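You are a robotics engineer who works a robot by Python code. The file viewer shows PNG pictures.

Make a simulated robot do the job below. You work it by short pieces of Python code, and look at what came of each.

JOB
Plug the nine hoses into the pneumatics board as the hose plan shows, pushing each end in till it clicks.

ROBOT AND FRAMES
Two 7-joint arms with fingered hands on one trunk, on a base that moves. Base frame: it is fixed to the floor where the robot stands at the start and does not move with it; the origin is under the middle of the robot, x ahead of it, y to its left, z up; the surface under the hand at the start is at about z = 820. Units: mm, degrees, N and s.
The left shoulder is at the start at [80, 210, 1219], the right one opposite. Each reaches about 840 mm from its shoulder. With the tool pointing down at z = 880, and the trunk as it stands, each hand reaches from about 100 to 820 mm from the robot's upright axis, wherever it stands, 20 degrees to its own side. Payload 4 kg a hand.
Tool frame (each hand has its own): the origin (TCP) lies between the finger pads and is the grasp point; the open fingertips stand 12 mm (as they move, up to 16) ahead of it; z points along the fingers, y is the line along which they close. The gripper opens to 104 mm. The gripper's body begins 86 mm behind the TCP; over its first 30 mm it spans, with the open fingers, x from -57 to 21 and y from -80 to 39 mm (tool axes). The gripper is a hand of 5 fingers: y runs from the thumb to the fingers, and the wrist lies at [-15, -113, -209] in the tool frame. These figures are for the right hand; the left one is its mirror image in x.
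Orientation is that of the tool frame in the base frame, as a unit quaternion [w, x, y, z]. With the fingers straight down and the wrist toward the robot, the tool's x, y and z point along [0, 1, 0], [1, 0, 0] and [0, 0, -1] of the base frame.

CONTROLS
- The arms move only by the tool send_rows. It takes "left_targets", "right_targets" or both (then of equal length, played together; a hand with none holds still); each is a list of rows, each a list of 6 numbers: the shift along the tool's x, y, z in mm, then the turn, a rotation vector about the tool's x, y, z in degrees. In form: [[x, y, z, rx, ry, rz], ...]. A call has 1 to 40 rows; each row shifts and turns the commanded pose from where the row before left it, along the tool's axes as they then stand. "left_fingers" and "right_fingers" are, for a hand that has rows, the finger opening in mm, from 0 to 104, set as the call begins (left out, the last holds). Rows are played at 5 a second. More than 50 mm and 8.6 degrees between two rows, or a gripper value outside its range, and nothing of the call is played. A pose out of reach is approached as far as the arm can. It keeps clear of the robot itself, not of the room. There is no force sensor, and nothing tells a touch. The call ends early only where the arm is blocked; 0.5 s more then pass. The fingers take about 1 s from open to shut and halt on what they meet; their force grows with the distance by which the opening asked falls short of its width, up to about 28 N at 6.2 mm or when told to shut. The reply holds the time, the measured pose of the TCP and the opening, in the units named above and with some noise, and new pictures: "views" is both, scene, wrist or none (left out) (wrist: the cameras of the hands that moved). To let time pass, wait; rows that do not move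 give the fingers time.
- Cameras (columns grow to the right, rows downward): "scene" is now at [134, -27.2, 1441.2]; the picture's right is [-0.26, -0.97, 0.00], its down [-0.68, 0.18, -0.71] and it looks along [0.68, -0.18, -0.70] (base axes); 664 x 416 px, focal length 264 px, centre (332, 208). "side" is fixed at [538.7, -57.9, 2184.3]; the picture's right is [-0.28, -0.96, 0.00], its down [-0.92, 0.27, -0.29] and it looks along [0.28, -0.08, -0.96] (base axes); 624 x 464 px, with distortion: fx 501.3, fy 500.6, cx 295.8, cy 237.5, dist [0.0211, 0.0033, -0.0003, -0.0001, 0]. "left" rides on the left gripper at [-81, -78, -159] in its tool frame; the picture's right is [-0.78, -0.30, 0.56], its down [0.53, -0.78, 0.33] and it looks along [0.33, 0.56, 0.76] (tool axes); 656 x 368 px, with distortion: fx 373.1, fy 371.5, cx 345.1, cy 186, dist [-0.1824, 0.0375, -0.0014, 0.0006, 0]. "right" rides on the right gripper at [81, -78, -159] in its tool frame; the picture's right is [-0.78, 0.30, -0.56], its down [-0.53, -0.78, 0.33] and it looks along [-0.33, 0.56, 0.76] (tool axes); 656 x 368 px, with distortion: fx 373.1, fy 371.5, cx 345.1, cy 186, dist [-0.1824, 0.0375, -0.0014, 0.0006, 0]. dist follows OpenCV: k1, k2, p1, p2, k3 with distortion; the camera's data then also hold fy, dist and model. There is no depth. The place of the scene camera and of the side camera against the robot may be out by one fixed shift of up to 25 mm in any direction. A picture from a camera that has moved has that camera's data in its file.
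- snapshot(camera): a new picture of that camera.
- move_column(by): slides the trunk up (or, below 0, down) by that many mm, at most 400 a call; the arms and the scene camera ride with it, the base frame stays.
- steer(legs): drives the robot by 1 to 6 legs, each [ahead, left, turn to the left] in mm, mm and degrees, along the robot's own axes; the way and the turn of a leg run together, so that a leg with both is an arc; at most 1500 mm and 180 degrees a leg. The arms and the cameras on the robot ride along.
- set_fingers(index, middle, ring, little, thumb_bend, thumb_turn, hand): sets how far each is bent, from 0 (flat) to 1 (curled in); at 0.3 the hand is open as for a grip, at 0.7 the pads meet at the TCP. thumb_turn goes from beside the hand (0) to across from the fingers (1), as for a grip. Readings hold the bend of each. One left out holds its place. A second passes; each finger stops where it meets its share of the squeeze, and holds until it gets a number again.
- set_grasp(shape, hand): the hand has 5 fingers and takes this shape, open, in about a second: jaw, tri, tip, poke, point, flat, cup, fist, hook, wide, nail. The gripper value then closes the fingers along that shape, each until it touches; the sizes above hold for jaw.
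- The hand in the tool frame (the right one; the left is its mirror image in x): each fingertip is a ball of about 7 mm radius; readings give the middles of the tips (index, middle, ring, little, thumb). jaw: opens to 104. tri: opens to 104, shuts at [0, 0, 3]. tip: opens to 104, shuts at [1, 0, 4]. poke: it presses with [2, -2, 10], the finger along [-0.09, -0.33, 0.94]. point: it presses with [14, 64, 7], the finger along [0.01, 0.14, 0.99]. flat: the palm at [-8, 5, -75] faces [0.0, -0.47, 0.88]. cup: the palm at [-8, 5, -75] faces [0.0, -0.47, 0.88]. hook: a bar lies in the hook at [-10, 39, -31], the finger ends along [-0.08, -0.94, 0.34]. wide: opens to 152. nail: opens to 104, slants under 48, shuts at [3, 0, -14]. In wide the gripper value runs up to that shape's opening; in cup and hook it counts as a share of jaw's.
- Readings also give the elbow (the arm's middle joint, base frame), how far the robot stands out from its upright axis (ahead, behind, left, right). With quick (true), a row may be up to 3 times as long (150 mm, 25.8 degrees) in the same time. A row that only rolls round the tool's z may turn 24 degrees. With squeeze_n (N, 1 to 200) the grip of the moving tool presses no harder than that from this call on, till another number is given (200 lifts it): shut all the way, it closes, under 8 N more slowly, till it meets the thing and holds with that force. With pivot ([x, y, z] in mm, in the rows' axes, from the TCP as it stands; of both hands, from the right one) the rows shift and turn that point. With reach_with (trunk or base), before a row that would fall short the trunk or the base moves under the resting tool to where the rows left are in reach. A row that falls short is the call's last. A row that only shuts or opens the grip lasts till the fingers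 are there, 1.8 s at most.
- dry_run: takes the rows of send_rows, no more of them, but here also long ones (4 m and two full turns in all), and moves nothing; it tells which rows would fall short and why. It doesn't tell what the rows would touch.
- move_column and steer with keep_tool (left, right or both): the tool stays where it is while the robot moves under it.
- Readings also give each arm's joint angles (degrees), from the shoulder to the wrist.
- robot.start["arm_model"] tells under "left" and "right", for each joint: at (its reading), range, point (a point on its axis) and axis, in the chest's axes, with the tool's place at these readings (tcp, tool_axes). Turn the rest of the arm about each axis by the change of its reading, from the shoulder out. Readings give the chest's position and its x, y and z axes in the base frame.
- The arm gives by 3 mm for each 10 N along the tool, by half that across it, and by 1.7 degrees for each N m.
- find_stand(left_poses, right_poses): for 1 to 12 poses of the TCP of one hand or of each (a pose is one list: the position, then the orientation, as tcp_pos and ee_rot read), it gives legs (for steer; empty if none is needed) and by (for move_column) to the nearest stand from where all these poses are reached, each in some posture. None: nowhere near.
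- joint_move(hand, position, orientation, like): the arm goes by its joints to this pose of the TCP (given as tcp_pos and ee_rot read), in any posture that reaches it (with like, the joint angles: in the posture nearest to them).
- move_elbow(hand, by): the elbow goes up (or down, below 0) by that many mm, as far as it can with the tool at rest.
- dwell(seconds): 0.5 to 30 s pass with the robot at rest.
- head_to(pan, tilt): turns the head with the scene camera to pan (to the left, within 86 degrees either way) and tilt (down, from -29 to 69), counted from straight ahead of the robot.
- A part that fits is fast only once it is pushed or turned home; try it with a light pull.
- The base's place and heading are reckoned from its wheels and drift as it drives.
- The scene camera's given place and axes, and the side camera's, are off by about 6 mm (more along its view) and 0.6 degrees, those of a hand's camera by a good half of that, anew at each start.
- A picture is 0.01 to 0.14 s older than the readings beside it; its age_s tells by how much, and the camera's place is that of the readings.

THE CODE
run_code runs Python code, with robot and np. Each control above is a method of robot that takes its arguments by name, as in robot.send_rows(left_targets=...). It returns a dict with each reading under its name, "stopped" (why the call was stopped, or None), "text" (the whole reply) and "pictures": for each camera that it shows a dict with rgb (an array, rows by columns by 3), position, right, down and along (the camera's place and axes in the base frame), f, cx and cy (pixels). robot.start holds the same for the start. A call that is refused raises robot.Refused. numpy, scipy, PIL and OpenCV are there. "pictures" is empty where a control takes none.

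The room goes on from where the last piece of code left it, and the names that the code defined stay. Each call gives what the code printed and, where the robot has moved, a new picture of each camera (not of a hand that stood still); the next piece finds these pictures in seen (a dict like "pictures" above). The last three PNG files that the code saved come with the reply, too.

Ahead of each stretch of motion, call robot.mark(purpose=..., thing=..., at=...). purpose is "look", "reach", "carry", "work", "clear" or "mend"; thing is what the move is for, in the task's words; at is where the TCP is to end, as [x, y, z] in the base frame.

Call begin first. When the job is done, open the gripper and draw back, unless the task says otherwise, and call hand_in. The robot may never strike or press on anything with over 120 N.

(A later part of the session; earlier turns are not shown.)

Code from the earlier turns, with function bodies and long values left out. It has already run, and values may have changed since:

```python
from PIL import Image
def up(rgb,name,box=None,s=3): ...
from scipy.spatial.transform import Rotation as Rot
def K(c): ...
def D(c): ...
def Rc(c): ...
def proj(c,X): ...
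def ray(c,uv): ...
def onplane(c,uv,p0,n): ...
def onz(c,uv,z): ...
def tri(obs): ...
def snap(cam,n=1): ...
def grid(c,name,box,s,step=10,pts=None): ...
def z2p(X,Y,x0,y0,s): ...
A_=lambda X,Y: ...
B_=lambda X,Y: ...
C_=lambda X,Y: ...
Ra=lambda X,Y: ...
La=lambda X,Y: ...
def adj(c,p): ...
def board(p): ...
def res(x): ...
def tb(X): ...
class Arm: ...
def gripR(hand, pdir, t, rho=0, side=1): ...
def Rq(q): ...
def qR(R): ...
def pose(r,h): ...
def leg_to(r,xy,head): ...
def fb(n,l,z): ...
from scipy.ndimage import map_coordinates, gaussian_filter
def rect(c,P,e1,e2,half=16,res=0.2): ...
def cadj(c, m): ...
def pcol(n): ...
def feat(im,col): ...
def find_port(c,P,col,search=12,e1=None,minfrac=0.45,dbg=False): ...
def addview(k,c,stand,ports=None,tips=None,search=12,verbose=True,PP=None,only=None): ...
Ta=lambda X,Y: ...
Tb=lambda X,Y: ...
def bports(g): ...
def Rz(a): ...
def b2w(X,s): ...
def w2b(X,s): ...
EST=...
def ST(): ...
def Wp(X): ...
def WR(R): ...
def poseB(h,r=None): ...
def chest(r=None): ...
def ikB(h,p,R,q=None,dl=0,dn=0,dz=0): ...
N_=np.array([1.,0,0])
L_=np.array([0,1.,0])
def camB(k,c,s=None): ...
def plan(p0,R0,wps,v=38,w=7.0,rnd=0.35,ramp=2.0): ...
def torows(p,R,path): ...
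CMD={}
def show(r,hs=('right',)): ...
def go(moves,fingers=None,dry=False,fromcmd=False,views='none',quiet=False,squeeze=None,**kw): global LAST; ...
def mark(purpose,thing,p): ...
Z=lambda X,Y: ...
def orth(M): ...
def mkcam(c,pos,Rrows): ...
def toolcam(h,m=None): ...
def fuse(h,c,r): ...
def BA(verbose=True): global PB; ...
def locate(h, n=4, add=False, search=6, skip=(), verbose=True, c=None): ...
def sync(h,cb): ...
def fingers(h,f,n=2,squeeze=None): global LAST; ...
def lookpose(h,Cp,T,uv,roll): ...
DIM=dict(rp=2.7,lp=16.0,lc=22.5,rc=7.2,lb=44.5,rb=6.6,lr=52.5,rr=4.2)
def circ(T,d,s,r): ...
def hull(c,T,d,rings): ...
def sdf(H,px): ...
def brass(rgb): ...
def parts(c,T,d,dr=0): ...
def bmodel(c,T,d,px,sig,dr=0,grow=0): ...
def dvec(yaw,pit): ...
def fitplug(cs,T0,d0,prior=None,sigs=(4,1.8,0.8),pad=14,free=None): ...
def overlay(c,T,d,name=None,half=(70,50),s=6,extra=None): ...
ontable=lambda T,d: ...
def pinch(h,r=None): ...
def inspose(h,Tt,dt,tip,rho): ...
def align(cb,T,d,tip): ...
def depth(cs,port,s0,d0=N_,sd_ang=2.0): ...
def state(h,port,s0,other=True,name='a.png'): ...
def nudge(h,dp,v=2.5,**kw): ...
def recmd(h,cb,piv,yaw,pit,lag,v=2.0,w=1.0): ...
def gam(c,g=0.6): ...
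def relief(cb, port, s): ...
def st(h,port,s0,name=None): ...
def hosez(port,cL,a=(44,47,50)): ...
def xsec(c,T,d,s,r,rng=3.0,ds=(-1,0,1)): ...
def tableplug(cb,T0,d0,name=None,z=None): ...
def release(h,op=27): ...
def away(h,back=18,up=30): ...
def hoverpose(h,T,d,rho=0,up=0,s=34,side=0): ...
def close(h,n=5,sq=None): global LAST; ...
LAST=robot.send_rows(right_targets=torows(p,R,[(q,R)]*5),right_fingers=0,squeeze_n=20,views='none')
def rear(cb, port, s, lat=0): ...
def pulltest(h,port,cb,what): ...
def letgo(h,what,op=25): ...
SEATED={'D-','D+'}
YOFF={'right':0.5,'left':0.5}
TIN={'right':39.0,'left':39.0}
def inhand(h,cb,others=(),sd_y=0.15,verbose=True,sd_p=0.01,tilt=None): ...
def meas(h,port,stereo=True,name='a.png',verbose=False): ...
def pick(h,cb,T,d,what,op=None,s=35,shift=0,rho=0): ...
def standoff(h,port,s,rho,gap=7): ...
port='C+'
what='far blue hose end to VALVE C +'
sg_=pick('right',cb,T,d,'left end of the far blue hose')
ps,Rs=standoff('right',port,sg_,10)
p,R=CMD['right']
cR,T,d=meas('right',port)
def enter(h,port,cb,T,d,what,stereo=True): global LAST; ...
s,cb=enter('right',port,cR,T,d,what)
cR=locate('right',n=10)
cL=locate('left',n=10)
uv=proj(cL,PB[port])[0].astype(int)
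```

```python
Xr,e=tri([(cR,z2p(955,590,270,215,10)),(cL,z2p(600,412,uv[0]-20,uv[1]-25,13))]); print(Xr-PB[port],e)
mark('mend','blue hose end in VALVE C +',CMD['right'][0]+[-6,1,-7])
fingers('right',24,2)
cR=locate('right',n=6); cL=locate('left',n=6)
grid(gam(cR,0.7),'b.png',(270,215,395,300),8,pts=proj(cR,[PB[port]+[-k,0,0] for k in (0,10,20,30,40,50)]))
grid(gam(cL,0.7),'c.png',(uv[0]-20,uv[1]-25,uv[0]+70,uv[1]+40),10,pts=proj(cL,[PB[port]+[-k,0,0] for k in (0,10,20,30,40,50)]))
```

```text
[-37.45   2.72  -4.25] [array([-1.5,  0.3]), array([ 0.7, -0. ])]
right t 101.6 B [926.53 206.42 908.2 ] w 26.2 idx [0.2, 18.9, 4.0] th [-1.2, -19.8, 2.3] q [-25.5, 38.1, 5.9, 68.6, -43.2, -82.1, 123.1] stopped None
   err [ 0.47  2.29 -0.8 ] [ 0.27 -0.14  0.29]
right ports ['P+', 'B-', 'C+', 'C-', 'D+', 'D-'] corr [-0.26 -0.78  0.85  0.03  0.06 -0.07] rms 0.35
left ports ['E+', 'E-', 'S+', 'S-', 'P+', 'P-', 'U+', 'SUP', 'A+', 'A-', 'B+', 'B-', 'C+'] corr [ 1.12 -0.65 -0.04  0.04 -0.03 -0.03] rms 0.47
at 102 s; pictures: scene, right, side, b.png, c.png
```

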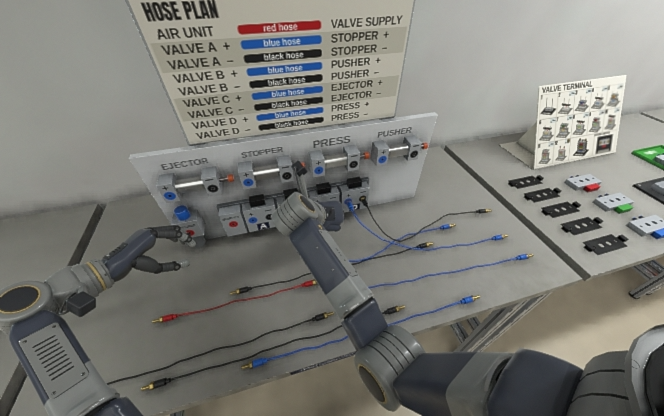

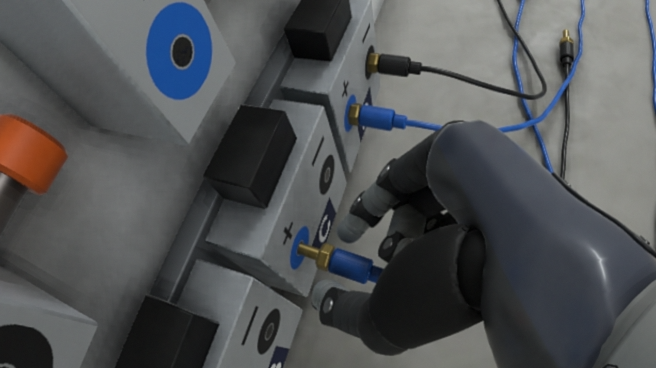

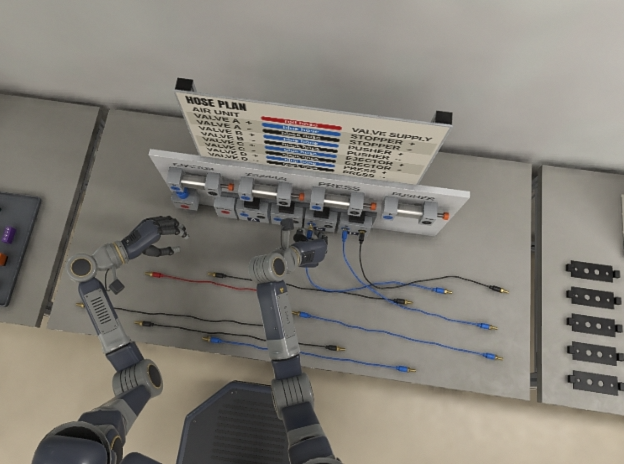

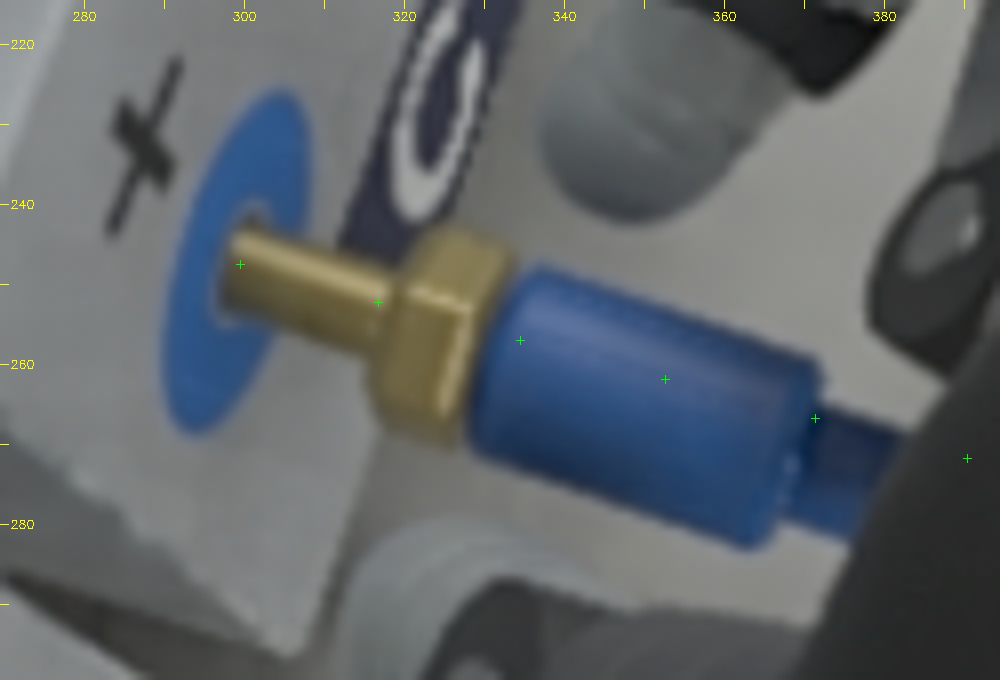

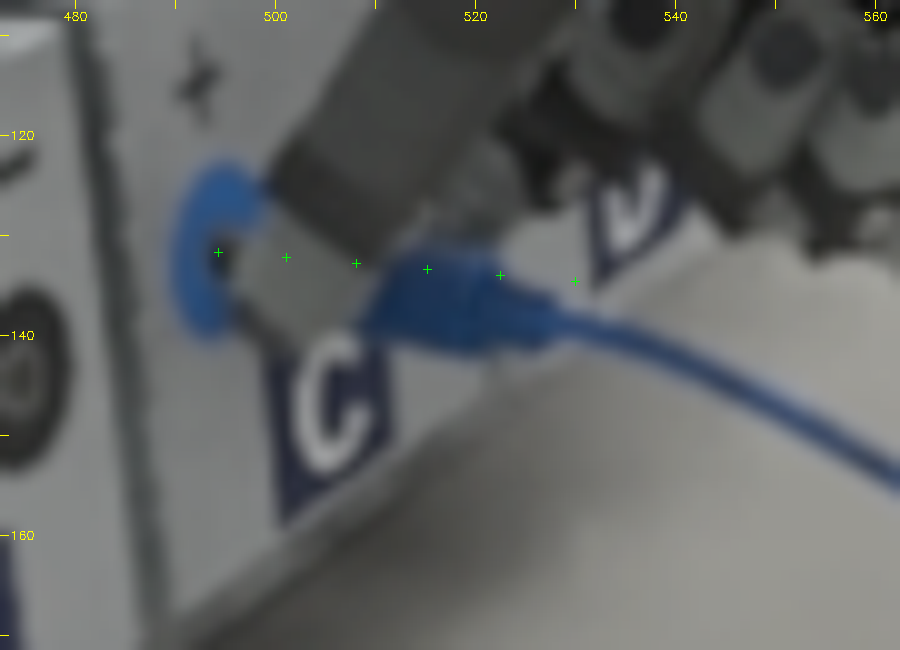

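```python
Xr,e=tri([(cR,z2p(790,455,270,215,8)),(cL,z2p(490,303,uv[0]-20,uv[1]-25,10))]); print(Xr-PB[port],e)
dA=PB[port]-Xr; dA/=np.linalg.norm(dA); print(np.degrees(dA[1:]))
def regrip(h,port,cb,s,dA,sq=16,sg=33.5,e=-0.8):
    global LAST
    tgt=PB[port]+(s-sg)*dA+[0,0,e-0.5]; M=cb['p']+cb['R']@pinch(h)[0]; sync(h,cb)
    nudge(h,tgt-M,v=4,quiet=True)
    cb=locate(h,n=2,verbose=False); M=cb['p']+cb['R']@pinch(h)[0]; off=tgt-M; print('regrip off',off)
    sync(h,cb); p,R=CMD[h]; q=p+off*[0,1,1]*(np.abs(off)>0.4)
    LAST=robot.send_rows(views='none',squeeze_n=sq,**{h+'_targets':torows(p,R,[(q,R)]*5),h+'_fingers':0}); CMD[h]=(q,R)
    return st(h,port,s,'a.png')
s,cb=regrip('right',port,cR,3.8,dA)
dR=Rot.align_vectors([N_],[dA])[0].as_matrix(); p,R=CMD['right']; piv=PB[port]+1.5*N_
go({'right':[(piv+dR@(p-piv)+[0.5,0,0],dR@R)]},fromcmd=True,v=3,w=3,quiet=True,rnd=0,ramp=1)
s,cb=st('right',port,s,'a.png')
cL=locate('left',n=6,verbose=False); print(hosez(port,cL,(56-s,59-s,62-s)))
grid(gam(cL,0.7),'c.png',(uv[0]-20,uv[1]-25,uv[0]+70,uv[1]+40),10,pts=proj(cL,[PB[port]+[-k,0,0] for k in (0,10,20,30,40,50)]))
```

```text
[-38.95   1.87  -3.11] [array([ 0.6, -0.1]), array([-0.3,  0. ])]
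[-2.74  4.56]
regrip off [ 0.52  0.18 -0.47]
depth 2.69 relief l (2.65, 8.3) lag [-0.07  0.09  0.44] rot [-0.01 -0.04  0.06] pinch [-28.56   1.94  -2.69] idx [1.2, 9.9, 4.4] th [0.8, -12.1, 3.4] t 105.6
depth 3.65 relief l (-0.7, 8.3) lag [-0.13 -0.51 -0.29] rot [-0.08  0.02 -0.17] pinch [-28.7   -0.58  -1.15] idx [0.5, 10.8, 4.0] th [0.8, -12.1, 3.4] t 106.5
[-0.5 -0.8 -1.2]
at 107 s; pictures: scene, right, side, a.png, c.png
```

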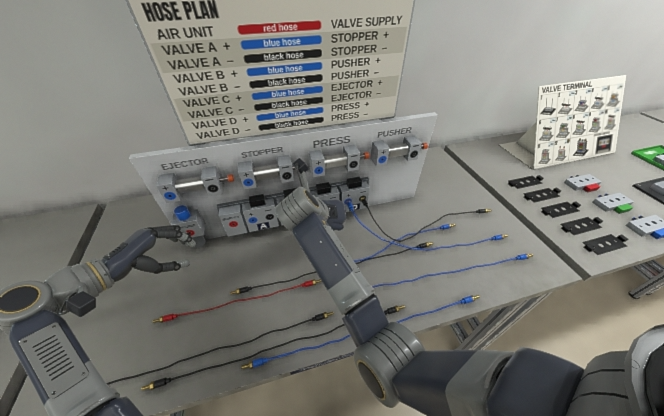

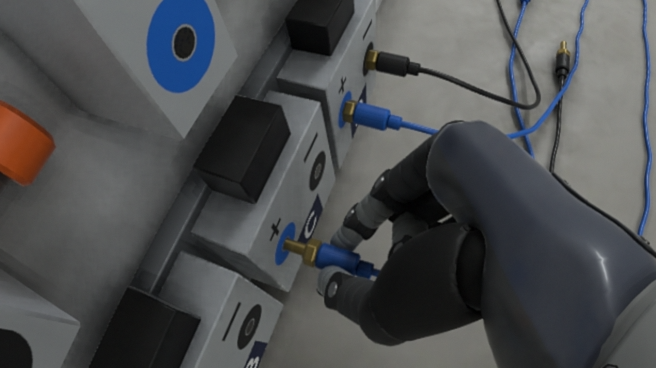

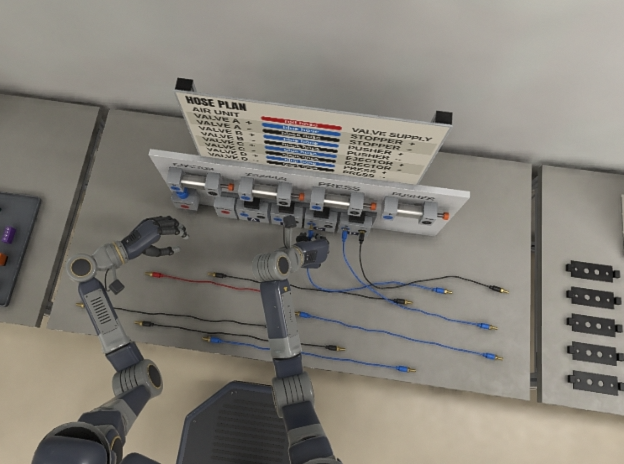

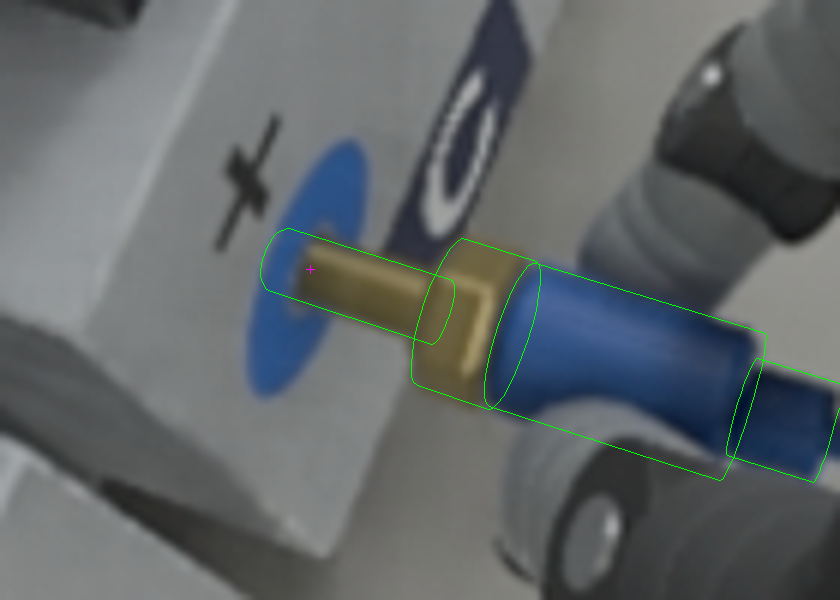

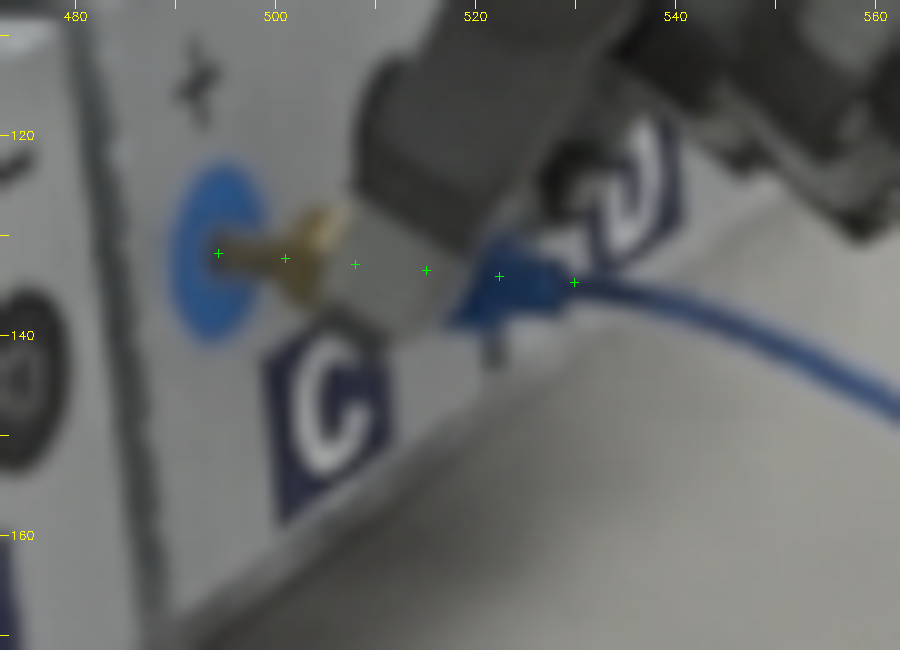

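```python
mark('work','push '+what,CMD['right'][0]+[13,0,0])
p,R=CMD['right']
go({'right':[(p+[2,0.5,0.5],R),(p+[7,0.6,0.6],R)]},fromcmd=True,v=2.5,rnd=0,ramp=1,quiet=True); s,cb=st('right',port,9.5,'a.png')
assert s>8
nudge('right',[10.5,1.2,0.6],v=2.5,quiet=True); s,cb=st('right',port,14,'a.png'); print(rear(cb,port,s+0.4))
```

```text
depth 9.34 relief l (-1.55, 8.5) lag [-0.82 -1.45  0.18] rot [-0.16  0.24 -0.17] pinch [-22.97  -0.93   0.37] idx [0.5, 10.8, 4.0] th [0.4, -12.3, 2.0] t 107.6
depth 15.39 relief l (-1.1, 8.4) lag [-4.1  -2.33 -0.07] rot [-0.18  0.52 -0.3 ] pinch [-15.44  -0.36   1.06] idx [1.4, 10.2, 3.9] th [0.4, -12.3, 2.0] t 108.9
[13.1, 16.0]
at 109 s; pictures: scene, right, side, a.png
```

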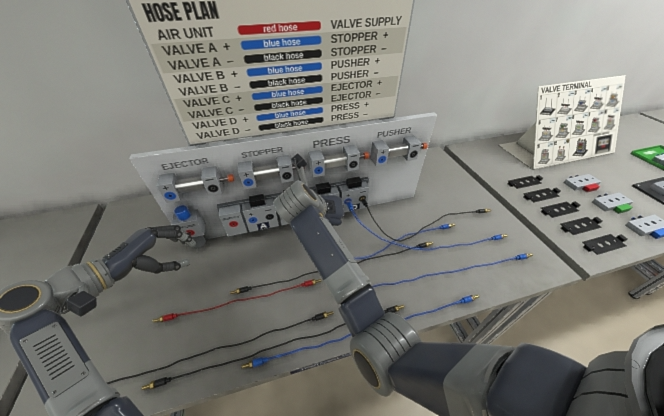

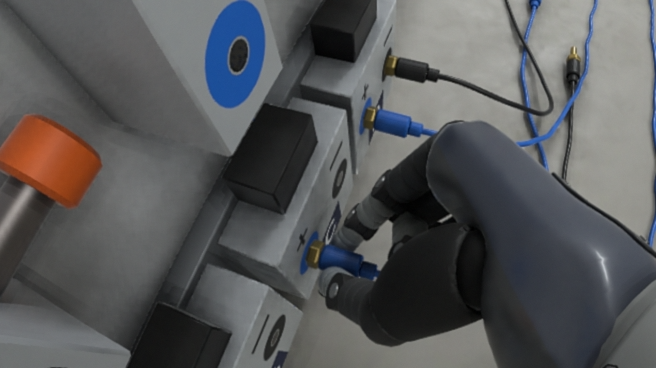

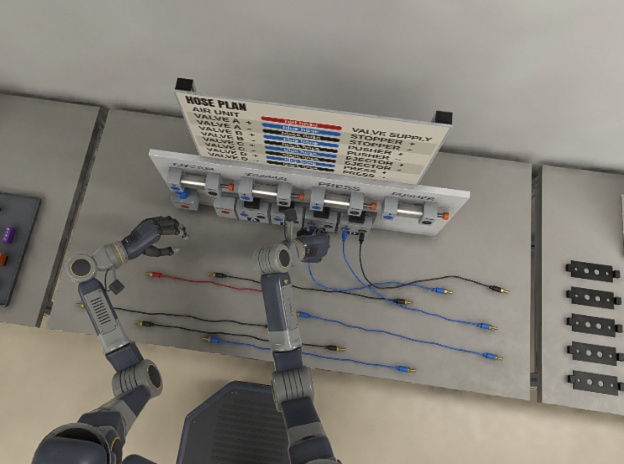

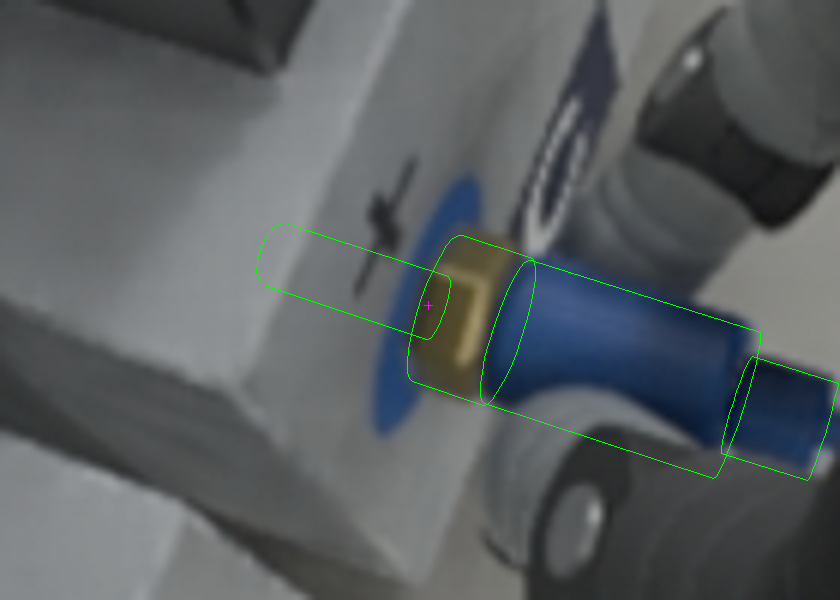

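```python
s,cb,rr=pulltest('right',port,cb,what)
assert s>14.8
SEATED.add(port); letgo('right',what)
T0=np.array([792.0,471.5,EST['zt']]); d0=L_.copy()
ph,Rh=hoverpose('right',T0,d0,up=46,side=15)
mark('reach','left end of a black hose',ph)
go({'right':[away('right'),(ph+[0,-35,35],Rh),(ph,Rh)]},fromcmd=True,v=34,w=7.5,quiet=True)
cb=locate('right',add=True)
T,d,info=tableplug(cb,T0,d0); print(T,d,info); overlay(cb,T,d,'a.png')
```

```text
depth 15.56 relief l (-0.6, 8.0) lag [ 2.36 -0.35 -0.11] rot [-0.12  0.21 -0.12] pinch [-16.2    0.16   1.33] idx [1.4, 10.2, 3.9] th [2.2, -13.1, 2.6] t 110.0
  after pull, rear [15.5, 15.9]
right ports ['AIR', 'SUP', 'A+', 'A-', 'B+'] corr [-0.09  0.21  0.2  -0.03  0.    0.02] rms 0.13
[792.43 471.13 828.06] [-0.01  1.    0.  ] {'rms': 0.058, 'nuis': array([-0.27,  0.26])}
at 116 s; pictures: scene, right, side, a.png
```

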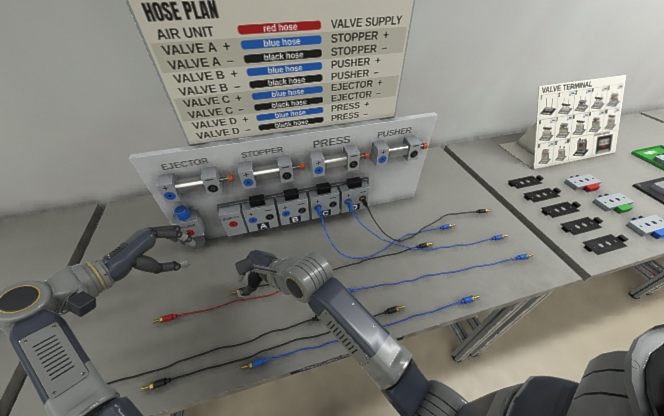

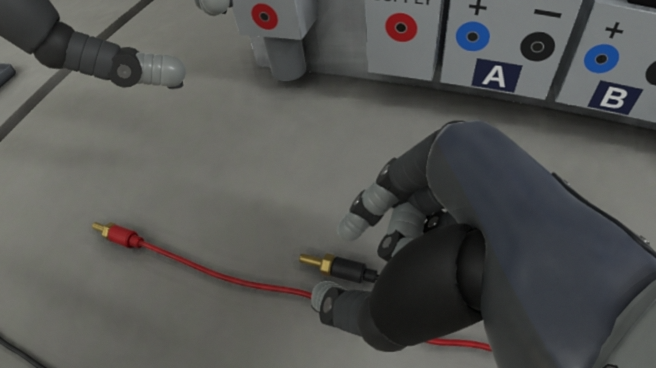

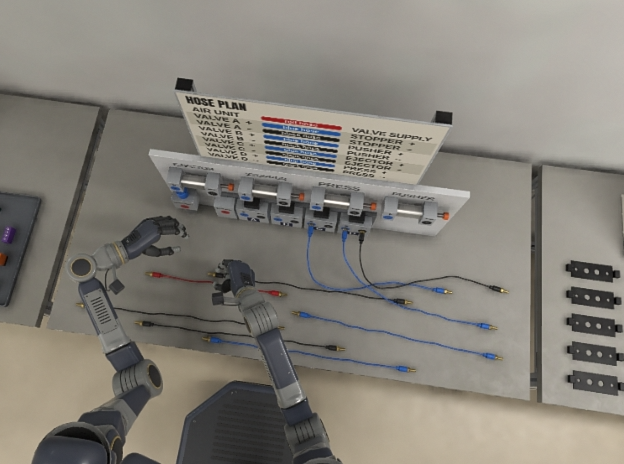

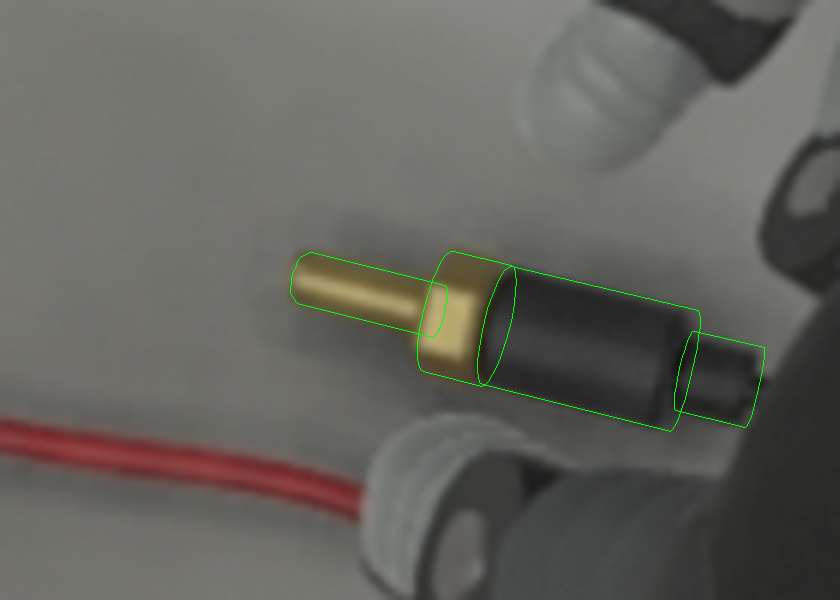

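```python
print([onz(cb,uv,823).round() for uv in [(270,288),(300,293)]])
def carry(h,port,sg_,what,rho=10,via=None,gap=6):
    ps,Rs=standoff(h,port,sg_,rho,gap); p,R=CMD[h]; mark('carry',what,ps); sg=1 if h=='right' else -1
    wp=[(p+[0,0,30],R)]+(via(ps,Rs) if via else [(ps+[-45,np.clip(p[1]-ps[1],-150,150)*0.2,4],Rs)])+[(ps+[-12,0,0],Rs),(ps,Rs)]
    go({h:wp},fromcmd=True,v=28,w=7,ramp=3,quiet=True)
port='B-'; what='black hose end into VALVE B -'
sg_=pick('right',cb,T,d,'left end of a black hose',op=19,shift=-1)
carry('right',port,sg_,what)
cR,T,d=meas('right',port)
```

```text
[array([768., 484., 823.]), array([771., 464., 823.])]
pinch-axis [ 0.94 -0.7   2.41] {'rms': 0.062, 'nuis': array([-0.23,  0.3 ])}
closed w 7.2 [1.3, 11.0, 3.7] [1.5, -12.3, 2.9] gap 23.3 t 119.4
  inhand tip [25.84 -1.24 29.18] tilt 39.9 yaw -1.5 s 35.4 e 4.17 y 0.44 w 23.3 2 {'rms': 0.122, 'nuis': array([-0.17,  0.29])}
mono   [-7.46 -0.64  1.17] [-0.3  0.2] ['S-', 'B+', 'B-', 'C+', 'C-', 'D+', 'D-']
  inhand tip [26.54 -1.8  27.4 ] tilt 38.6 yaw -1.8 s 35.1 e 3.14 y 0.2 w 23.5 4 {'rms': 0.078, 'nuis': array([-0.23,  0.07, -0.74, -0.67])}
stereo [-7.58 -0.47  1.87] [-0.2  0.5]
at 124 s; pictures: scene, right, side, a.png
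```

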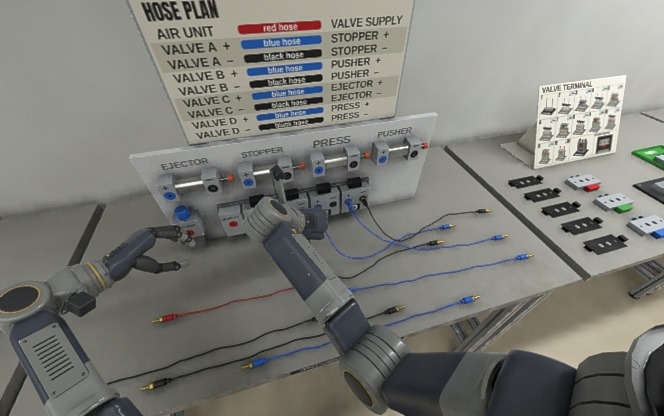

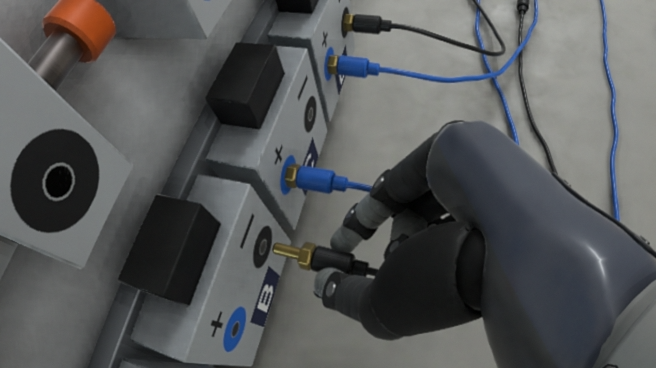

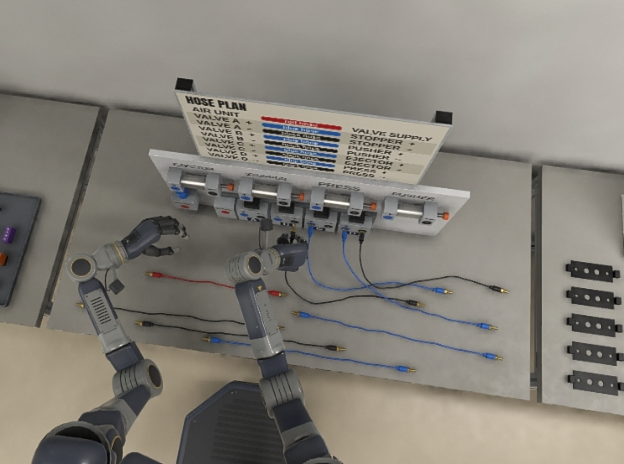

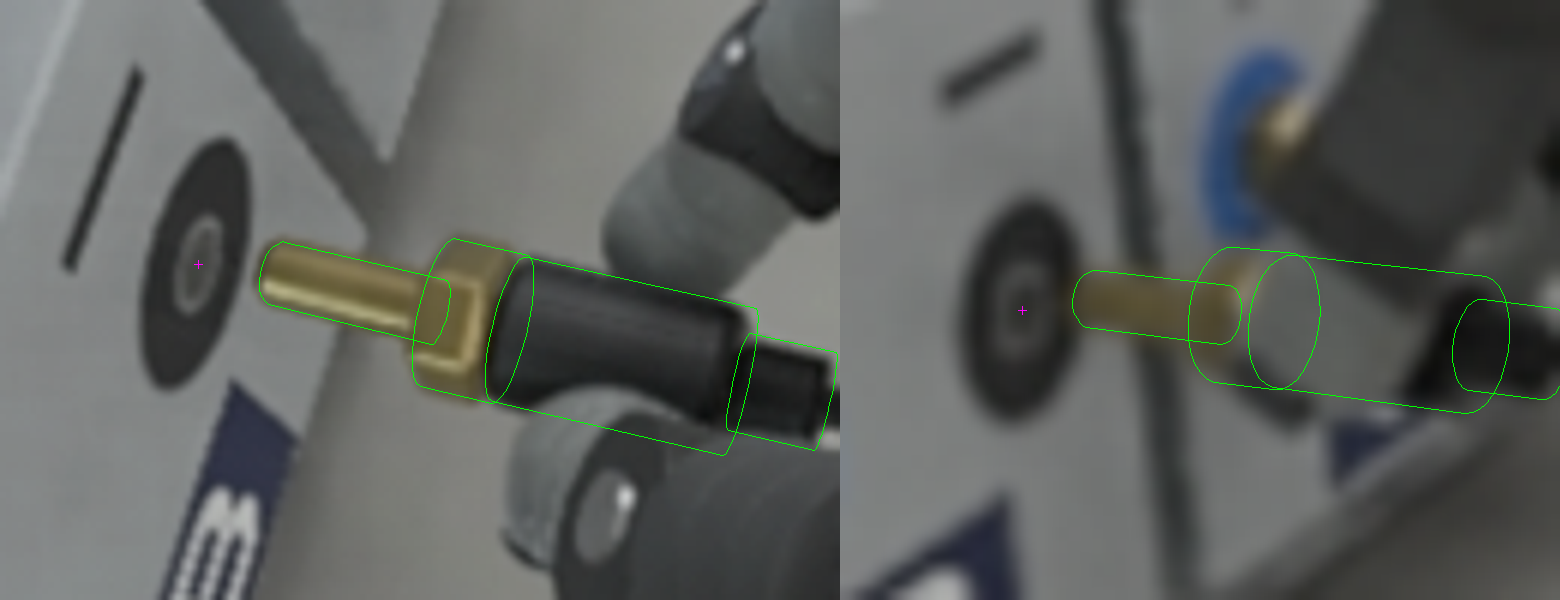

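```python
def pincent(c,T,d,s):
    X=T-s*d; v=X-c['position']; e=np.cross(d,v); e/=np.linalg.norm(e); ls=np.arange(-6,6.001,0.1); f=c['rgb'].astype(np.float32)
    Y=np.minimum(f[...,0],f[...,1])-f[...,2]; G=f[...,1]; pr=0
    for k in (-1.5,0,1.5):
        uv=proj(c,X-k*d+ls[:,None]*e); pr=pr+map_coordinates(Y/(G+25),[uv[:,1],uv[:,0]],order=1)/3
    w=np.clip(pr-0.45*pr.max(),0,None)
    return ((w*ls).sum()/max(w.sum(),1e-6),e,pr.max())
def inhand(h,cb,others=(),sd_y=0.15,verbose=True,sd_p=0.01,tilt=None):
    m,a,w=pinch(h); R,p=cb['R'],cb['p']; A=R@a; M=p+R@m; sg=1 if h=='right' else -1; tl=np.radians(TIN[h] if tilt is None else tilt)
    d0=R@np.array([sg*np.cos(tl),0,np.sin(tl)]); U=-sg*np.cross(d0,R[:,1]); T0=M+34*d0; yo=YOFF[h]
    def prior0(T,d):
        return np.array([((T-33*d-M)@A-yo)/sd_y,d@A/0.04,(T-33*d-M)@U/1.5,d@U/0.01])
    T,d,info=fitplug([cb],T0,d0,prior0)
    if info['rms']>0.17: raise RuntimeError('plug not seen in hand')
    pts=[]
    for s in (46,48.5):
        o,e,q=xsec(cb,T,d,s,DIM['rr']); 
        if q>0.4: pts.append((s,T-s*d+o*e,e,0.03))
    for c in others:
        for s in (6,9,12):
            o,e,q=pincent(c,T,d,s)
            if q>0.12: pts.append((s,T-s*d+o*e,e,0.08))
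        for s,r in ((55,1.7),(58,1.7)):
            o,e,q=xsec(c,T,d,s,r,rng=3)
            if q>0.6: pts.append((s,T-s*d+o*e,e,0.25))
    def prior(T,d):
        r=[((T-33*d-M)@A-yo)/sd_y,d@U/sd_p*3]
        return np.array(r+[(T-s*d-X)@e/sd for s,X,e,sd in pts])
    T,d,info=fitplug([cb],T,d,prior,sigs=(1.5,0.8))
    Tt,dt=R.T@(T-p),R.T@d
    if verbose: print('  inhand tip',Tt,'tilt',round(np.degrees(np.arctan2(dt[2],sg*dt[0])),1),'yaw',round(np.degrees(np.arcsin(dt[1])),1),'s',round((T-M)@d,1),'e',round(sg*(T-M)@np.cross(d,A),2),'y',round((T-33*d-M)@A,2),'w',round(w,1),[round(float((T-s*d-X)@e),1) for s,X,e,sd in pts],info)
    return T,d,Tt,dt
def enter(h,port,cb,T,d,what,stereo=True):
    global LAST
    mark('work','push '+what,cb['p']+(PB[port]+16*N_-T))
    for it in range(2):
        e=T-PB[port]
        if np.linalg.norm(e[1:])<(0.8 if it==0 else 1.3) and np.degrees(np.linalg.norm(d[1:]))<2.5 and e[0]>-9: break
        p2,R2=align(cb,T,d,PB[port]-(3.0-it*0.5)*N_); sync(h,cb)
        go({h:[(p2,R2)]},fromcmd=True,v=4,w=2.5,quiet=True)
        cb,T,d=meas(h,port,stereo)
    e=T-PB[port]
    if np.linalg.norm(e[1:])>1.5: raise RuntimeError('still off')
    sync(h,cb); p,R=CMD[h]; pa=p-e*[0,1,1]; n=int(np.ceil((4.8-e[0])/2.2))
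    path=[(pa+[0.3,0,0],R)]+[(pa+N_*(4.8-e[0])*k/n,R) for k in range(1,n+1)]
    LAST=robot.send_rows(views='none',**{h+'_targets':torows(p,R,path)}); CMD[h]=path[-1]
    s,cb=st(h,port,4.0,'a.png'); sg0=(T-cb['p']*0-(p+R@pinch(h)[0]))@d
    M=cb['p']+cb['R']@pinch(h)[0]-PB[port]; print('  grip s before',round(sg0,1),'now',round(s-M[0],1))
    return s,cb,sg0-(s-M[0])
cR,T,d=meas('right',port)
s,cb,slip=enter('right',port,cR,T,d,what)
cL=locate('left',n=4,verbose=False); print(hosez(port,cL,(56-s,59-s,62-s)))
```

```text
mono   [-7.46 -0.65  1.16] [-0.3  0.2] ['S-', 'B+', 'B-', 'C+', 'C-', 'D+', 'D-']
  inhand tip [26.42 -1.7  27.59] tilt 38.6 yaw -1.8 s 35.1 e 3.3 y 0.3 w 23.5 [-0.1, 0.1, 0.1, -0.1, -0.1, 0.5, -0.2] {'rms': 0.078, 'nuis': array([-0.22,  0.07])}
stereo [-7.56 -0.54  1.64] [-0.2  0.4]
mono   [-3.33  0.37 -0.43] [-0.4 -0.2] ['S-', 'B+', 'B-', 'C+', 'C-', 'D+', 'D-']
  inhand tip [26.56 -1.67 27.37] tilt 38.4 yaw -1.8 s 35.0 e 3.17 y 0.28 w 23.5 [-0.1, 0.1, -0.1, -0.0, 0.1, 0.5, -0.0] {'rms': 0.075, 'nuis': array([-0.17, -0.02])}
stereo [-3.35  0.42 -0.21] [-0.3  0.1]
depth 4.00 relief l (0.1, 8.2) lag [-0.25  0.04  0.68] rot [-0.03 -0.06 -0.02] pinch [-30.5   -0.18   3.81] idx [1.3, 11.0, 3.7] th [0.9, -12.5, 2.5] t 126.3
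  grip s before 35.0 now 34.5
[1.  0.5 0.1]
at 126 s; pictures: scene, right, side, a.png
```

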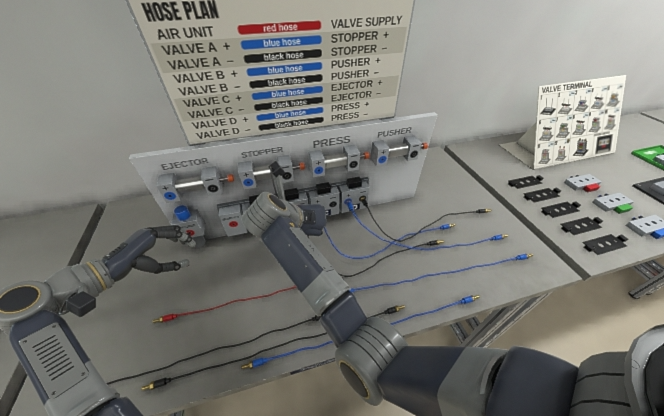

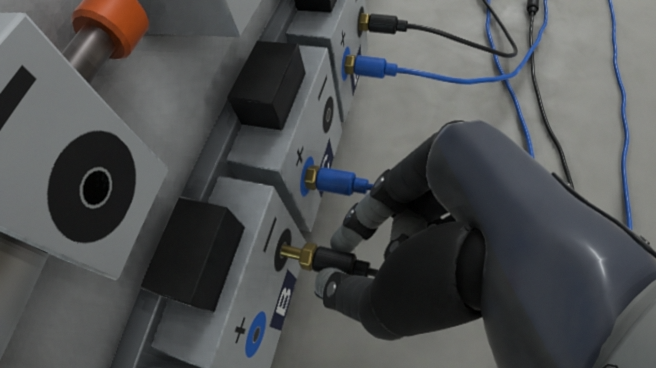

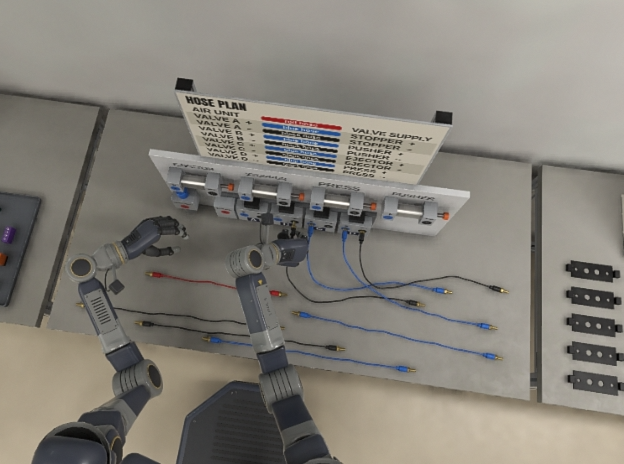

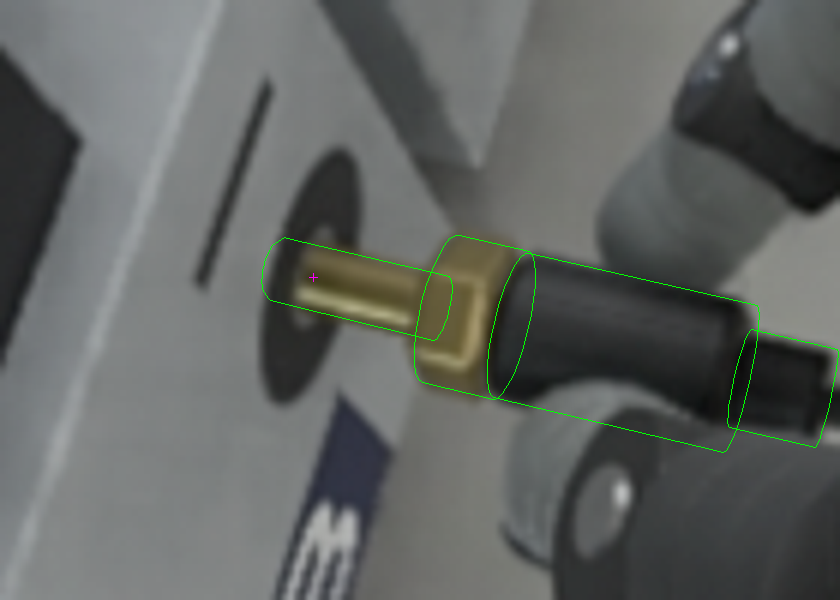

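```python
def tocatch(h,port,s,cb):
    lag=cb['p']-CMD[h][0]; rl=relief(cb,port,s)
    dl=-rl[0]*0.6 if 7.6<rl[1]<9.2 else 0
    nudge(h,[10.8-s,np.clip(dl,-0.8,0.8),-np.clip(lag[2],-0.8,0.8)],v=2.5,quiet=True); return st(h,port,9.8,'a.png')
def regrip2(h,port,cb,s,sq=16,sg=33.5,e=-0.8,droop=None):
    global LAST
    droop=(min(0.5/max(s,3),0.13)*0.6) if droop is None else droop
    ax=PB[port]+[s-sg,0,-droop*(sg-s)]; tgt=ax+[0,0,e-0.5]; m_open=np.array([-0.2*(1 if h=='right' else -1),-0.5,3.4])
    dp=tgt-(cb['p']+cb['R']@m_open); lag=cb['p']-CMD[h][0]; p,R=CMD[h]
    p1=p+[min(lag[0],0)*0.8,0,0]; p2=cb['p']+dp
    path=[(p1,R),(p1,R),(p1+(p2-p1)*0.15,R),(p1+(p2-p1)*0.6,R),(p2,R)]
    LAST=robot.send_rows(views='none',**{h+'_targets':torows(p,R,path),h+'_fingers':21}); CMD[h]=(p2,R)
    cb=locate(h,n=3,verbose=False); s,_,_=depth([cb],port,s,sd_ang=0.3); rl=relief(cb,port,s)
    if 7.6<rl[1]<9.2: tgt[1]+=np.clip(rl[0],-2,2)*0.6
    M=cb['p']+cb['R']@pinch(h)[0]; off=tgt-M; print('regrip: depth',round(s,1),'relief',rl,'off',off)
    if np.abs(off).max()>4: raise RuntimeError('regrip off')
    sync(h,cb); p,R=CMD[h]; q=p+off*[0,1,1]*(np.abs(off)>0.5)
    LAST=robot.send_rows(views='none',squeeze_n=sq,**{h+'_targets':torows(p,R,[(q,R)]*5),h+'_fingers':0}); CMD[h]=(q,R)
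    s,cb=st(h,port,s,'a.png'); return s,cb,droop*(sg-s)
def home(h,port,s,cb,up):
    sg=1 if h=='right' else -1; p,R=CMD[h]; rl=relief(cb,port,s); dl=(-rl[0]*0.6 if 7.6<rl[1]<9.2 else 0.5*sg)
    go({h:[(p+[1.5,dl,up],R),(p+[15.8-s+5.2,dl+1.3*sg,up+0.7],R)]},fromcmd=True,v=2.5,rnd=0,ramp=1,quiet=True)
    s,cb=st(h,port,14.5,'a.png'); rr=rear(cb,port,s+0.3); print('  rear',rr); return s,cb,rr
s,cb=tocatch('right',port,s,cb)
assert s>8
s,cb,up_=regrip2('right',port,cb,s)
s,cb,rr=home('right',port,s,cb,up_)
```

```text
depth 9.39 relief l (0.65, 7.5) lag [-1.26  0.64  1.01] rot [-0.   -0.07 -0.  ] pinch [-24.7    0.37   3.45] idx [1.3, 11.0, 3.7] th [0.9, -12.5, 2.5] t 127.5
regrip: depth 9.4 relief (0.75, 8.7) off [-0.57  1.43  0.46]
depth 9.53 relief l (-1.1, 8.7) lag [-0.29  0.13  0.73] rot [ 0.02  0.11 -0.04] pinch [-21.69  -0.01  -0.68] idx [3.6, 11.8, 4.2] th [0.3, -11.0, 3.1] t 132.1
depth 15.64 relief l (0.2, 8.6) lag [-3.75 -0.52 -1.31] rot [-0.11  0.44 -0.27] pinch [-14.51   1.12  -1.31] idx [3.6, 11.8, 4.2] th [-1.0, -10.6, 2.1] t 133.7
  rear [15.5, 15.9]
at 134 s; pictures: scene, right, side, a.png
```

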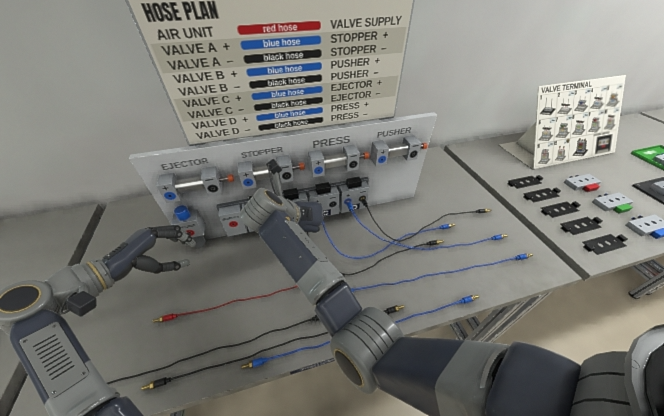

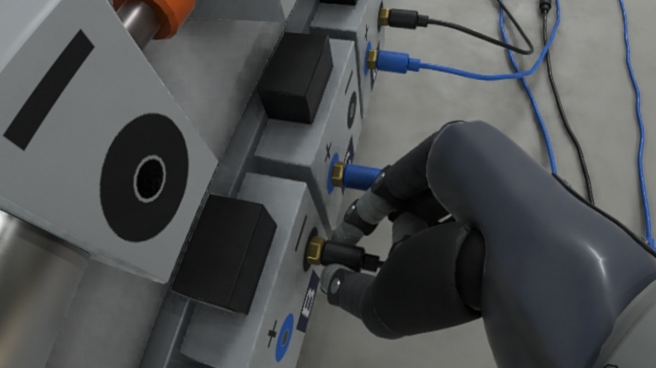

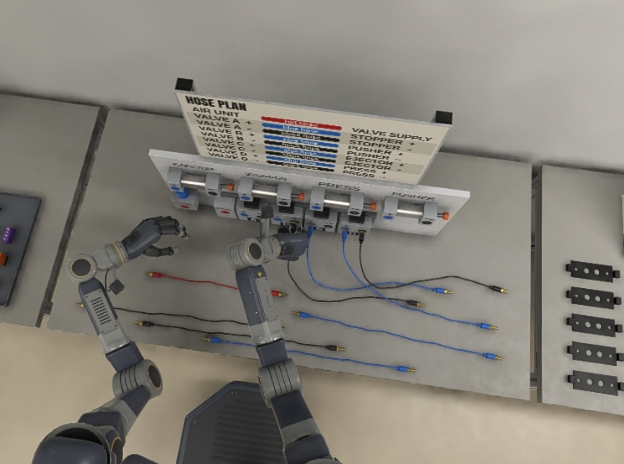

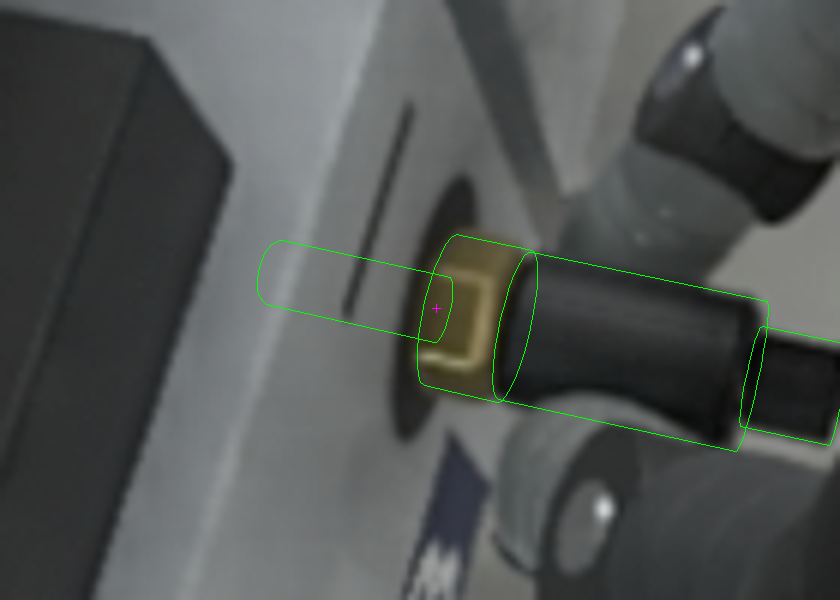

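```python
s,cb,rr=pulltest('right',port,cb,what)
assert s>14.8
SEATED.add(port); letgo('right',what)
cS=camB('side',snap('side',4),EST['st'][0])
T0=np.r_[EST['tips']['4R'],EST['zt']]; d0=np.array([-0.04,-1,0]); d0/=np.linalg.norm(d0); print(T0)
ph,Rh=hoverpose('left',T0,d0,up=46,side=15)
pr,Rr=lookpose('right',np.array([690,10,1080.]),(945,430,905),(190,130),10); print(pr,ikB('right',pr,Rr)[1:],ikB('left',ph,Rh)[1:])
mark('reach','right end of the red hose',ph)
LAST=robot.set_grasp(shape='tip',hand='left'); CMD['left']=poseB('left')
pl,Rl=CMD['left']
mv={'right':[away('right'),(pr+[10,40,15],Rr),(pr,Rr)],'left':[(pl+[-30,-40,10],Rl),(ph+[0,70,70],Rh),(ph,Rh)]}
print(go(mv,dry=True,fromcmd=True,v=30,w=7.5))
go(mv,fromcmd=True,v=30,w=7.5,fingers={'left':25})
cb=locate('left',add=True); cR=locate('right',add=True)
T,d,info=tableplug(cb,T0,d0); print(T,d,info); overlay(cb,T,d,'a.png')
f=np.array(LAST['left_fingertips']); grid(cb,'b.png',(280,190,400,330),7,pts=proj(toolcam('left'),f[[0,4]]))
```

```text
depth 15.60 relief l (0.3, 8.6) lag [ 2.08 -0.   -0.52] rot [-0.03  0.07 -0.07] pinch [-15.51   1.16  -1.02] idx [3.6, 11.8, 4.2] th [1.1, -10.7, 2.4] t 134.5
  after pull, rear [15.6, 16.1]
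[764.83 244.53 828.06]
[828.13  87.75 972.28] (np.True_, np.float64(31.04058928783097)) (np.True_, np.float64(48.88611666043573))
every row is in reach
left fingertips at the last pose, as now bent (base frame): [[851.0, -91.0, 874.0], [816.0, -30.0, 902.0], [820.0, -12.0, 900.0], [825.0, -1.0, 896.0], [751.0, -36.0, 874.0]]
right fingertips at the last pose, as now bent (base frame): [[811.0, -267.0, 980.0], [771.0, -301.0, 1002.0], [770.0, -320.0, 1000.0], [769.0, -333.0, 999.0], [777.0, -270.0, 960.0]]
right t 142.8 B [829.16  88.38 974.2 ] w 25.6 idx [0.2, 20.1, 3.6] th [-0.2, -19.4, 3.2] q [26.7, 31.8, 7.2, 76.1, 69.9, -90.7, -46.9] stopped None
   err [1.03 0.63 1.92] [-0.04  0.08  0.51]
left t 142.8 B [749.51 281.41 876.7 ] w 23.0 idx [0.1, 18.9, 3.7] th [0.1, -18.9, 3.3] q [-22.0, 8.8, 2.3, 98.8, 21.2, -59.7, 27.7] stopped None
   err [-2.29 -0.14  0.01] [ 0.22  0.14 -0.36]
left ports ['SUP', 'A+', 'A-', 'B+', 'B-', 'C+', 'C-'] corr [ 0.88 -0.08 -0.36  0.03  0.04 -0.01] rms 0.3
right ports ['E+', 'E-', 'S+', 'S-', 'P+', 'P-', 'U+', 'AIR', 'SUP', 'A+', 'A-', 'B+', 'B-', 'C+'] corr [ 0.18  0.23  0.17 -0.02  0.03  0.09] rms 0.56
[764.08 245.14 828.06] [-0.02 -1.   -0.  ] {'rms': 0.056, 'nuis': array([-0.27,  0.2 ])}
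at 143 s; pictures: scene, right, left, side, a.png, b.png
```

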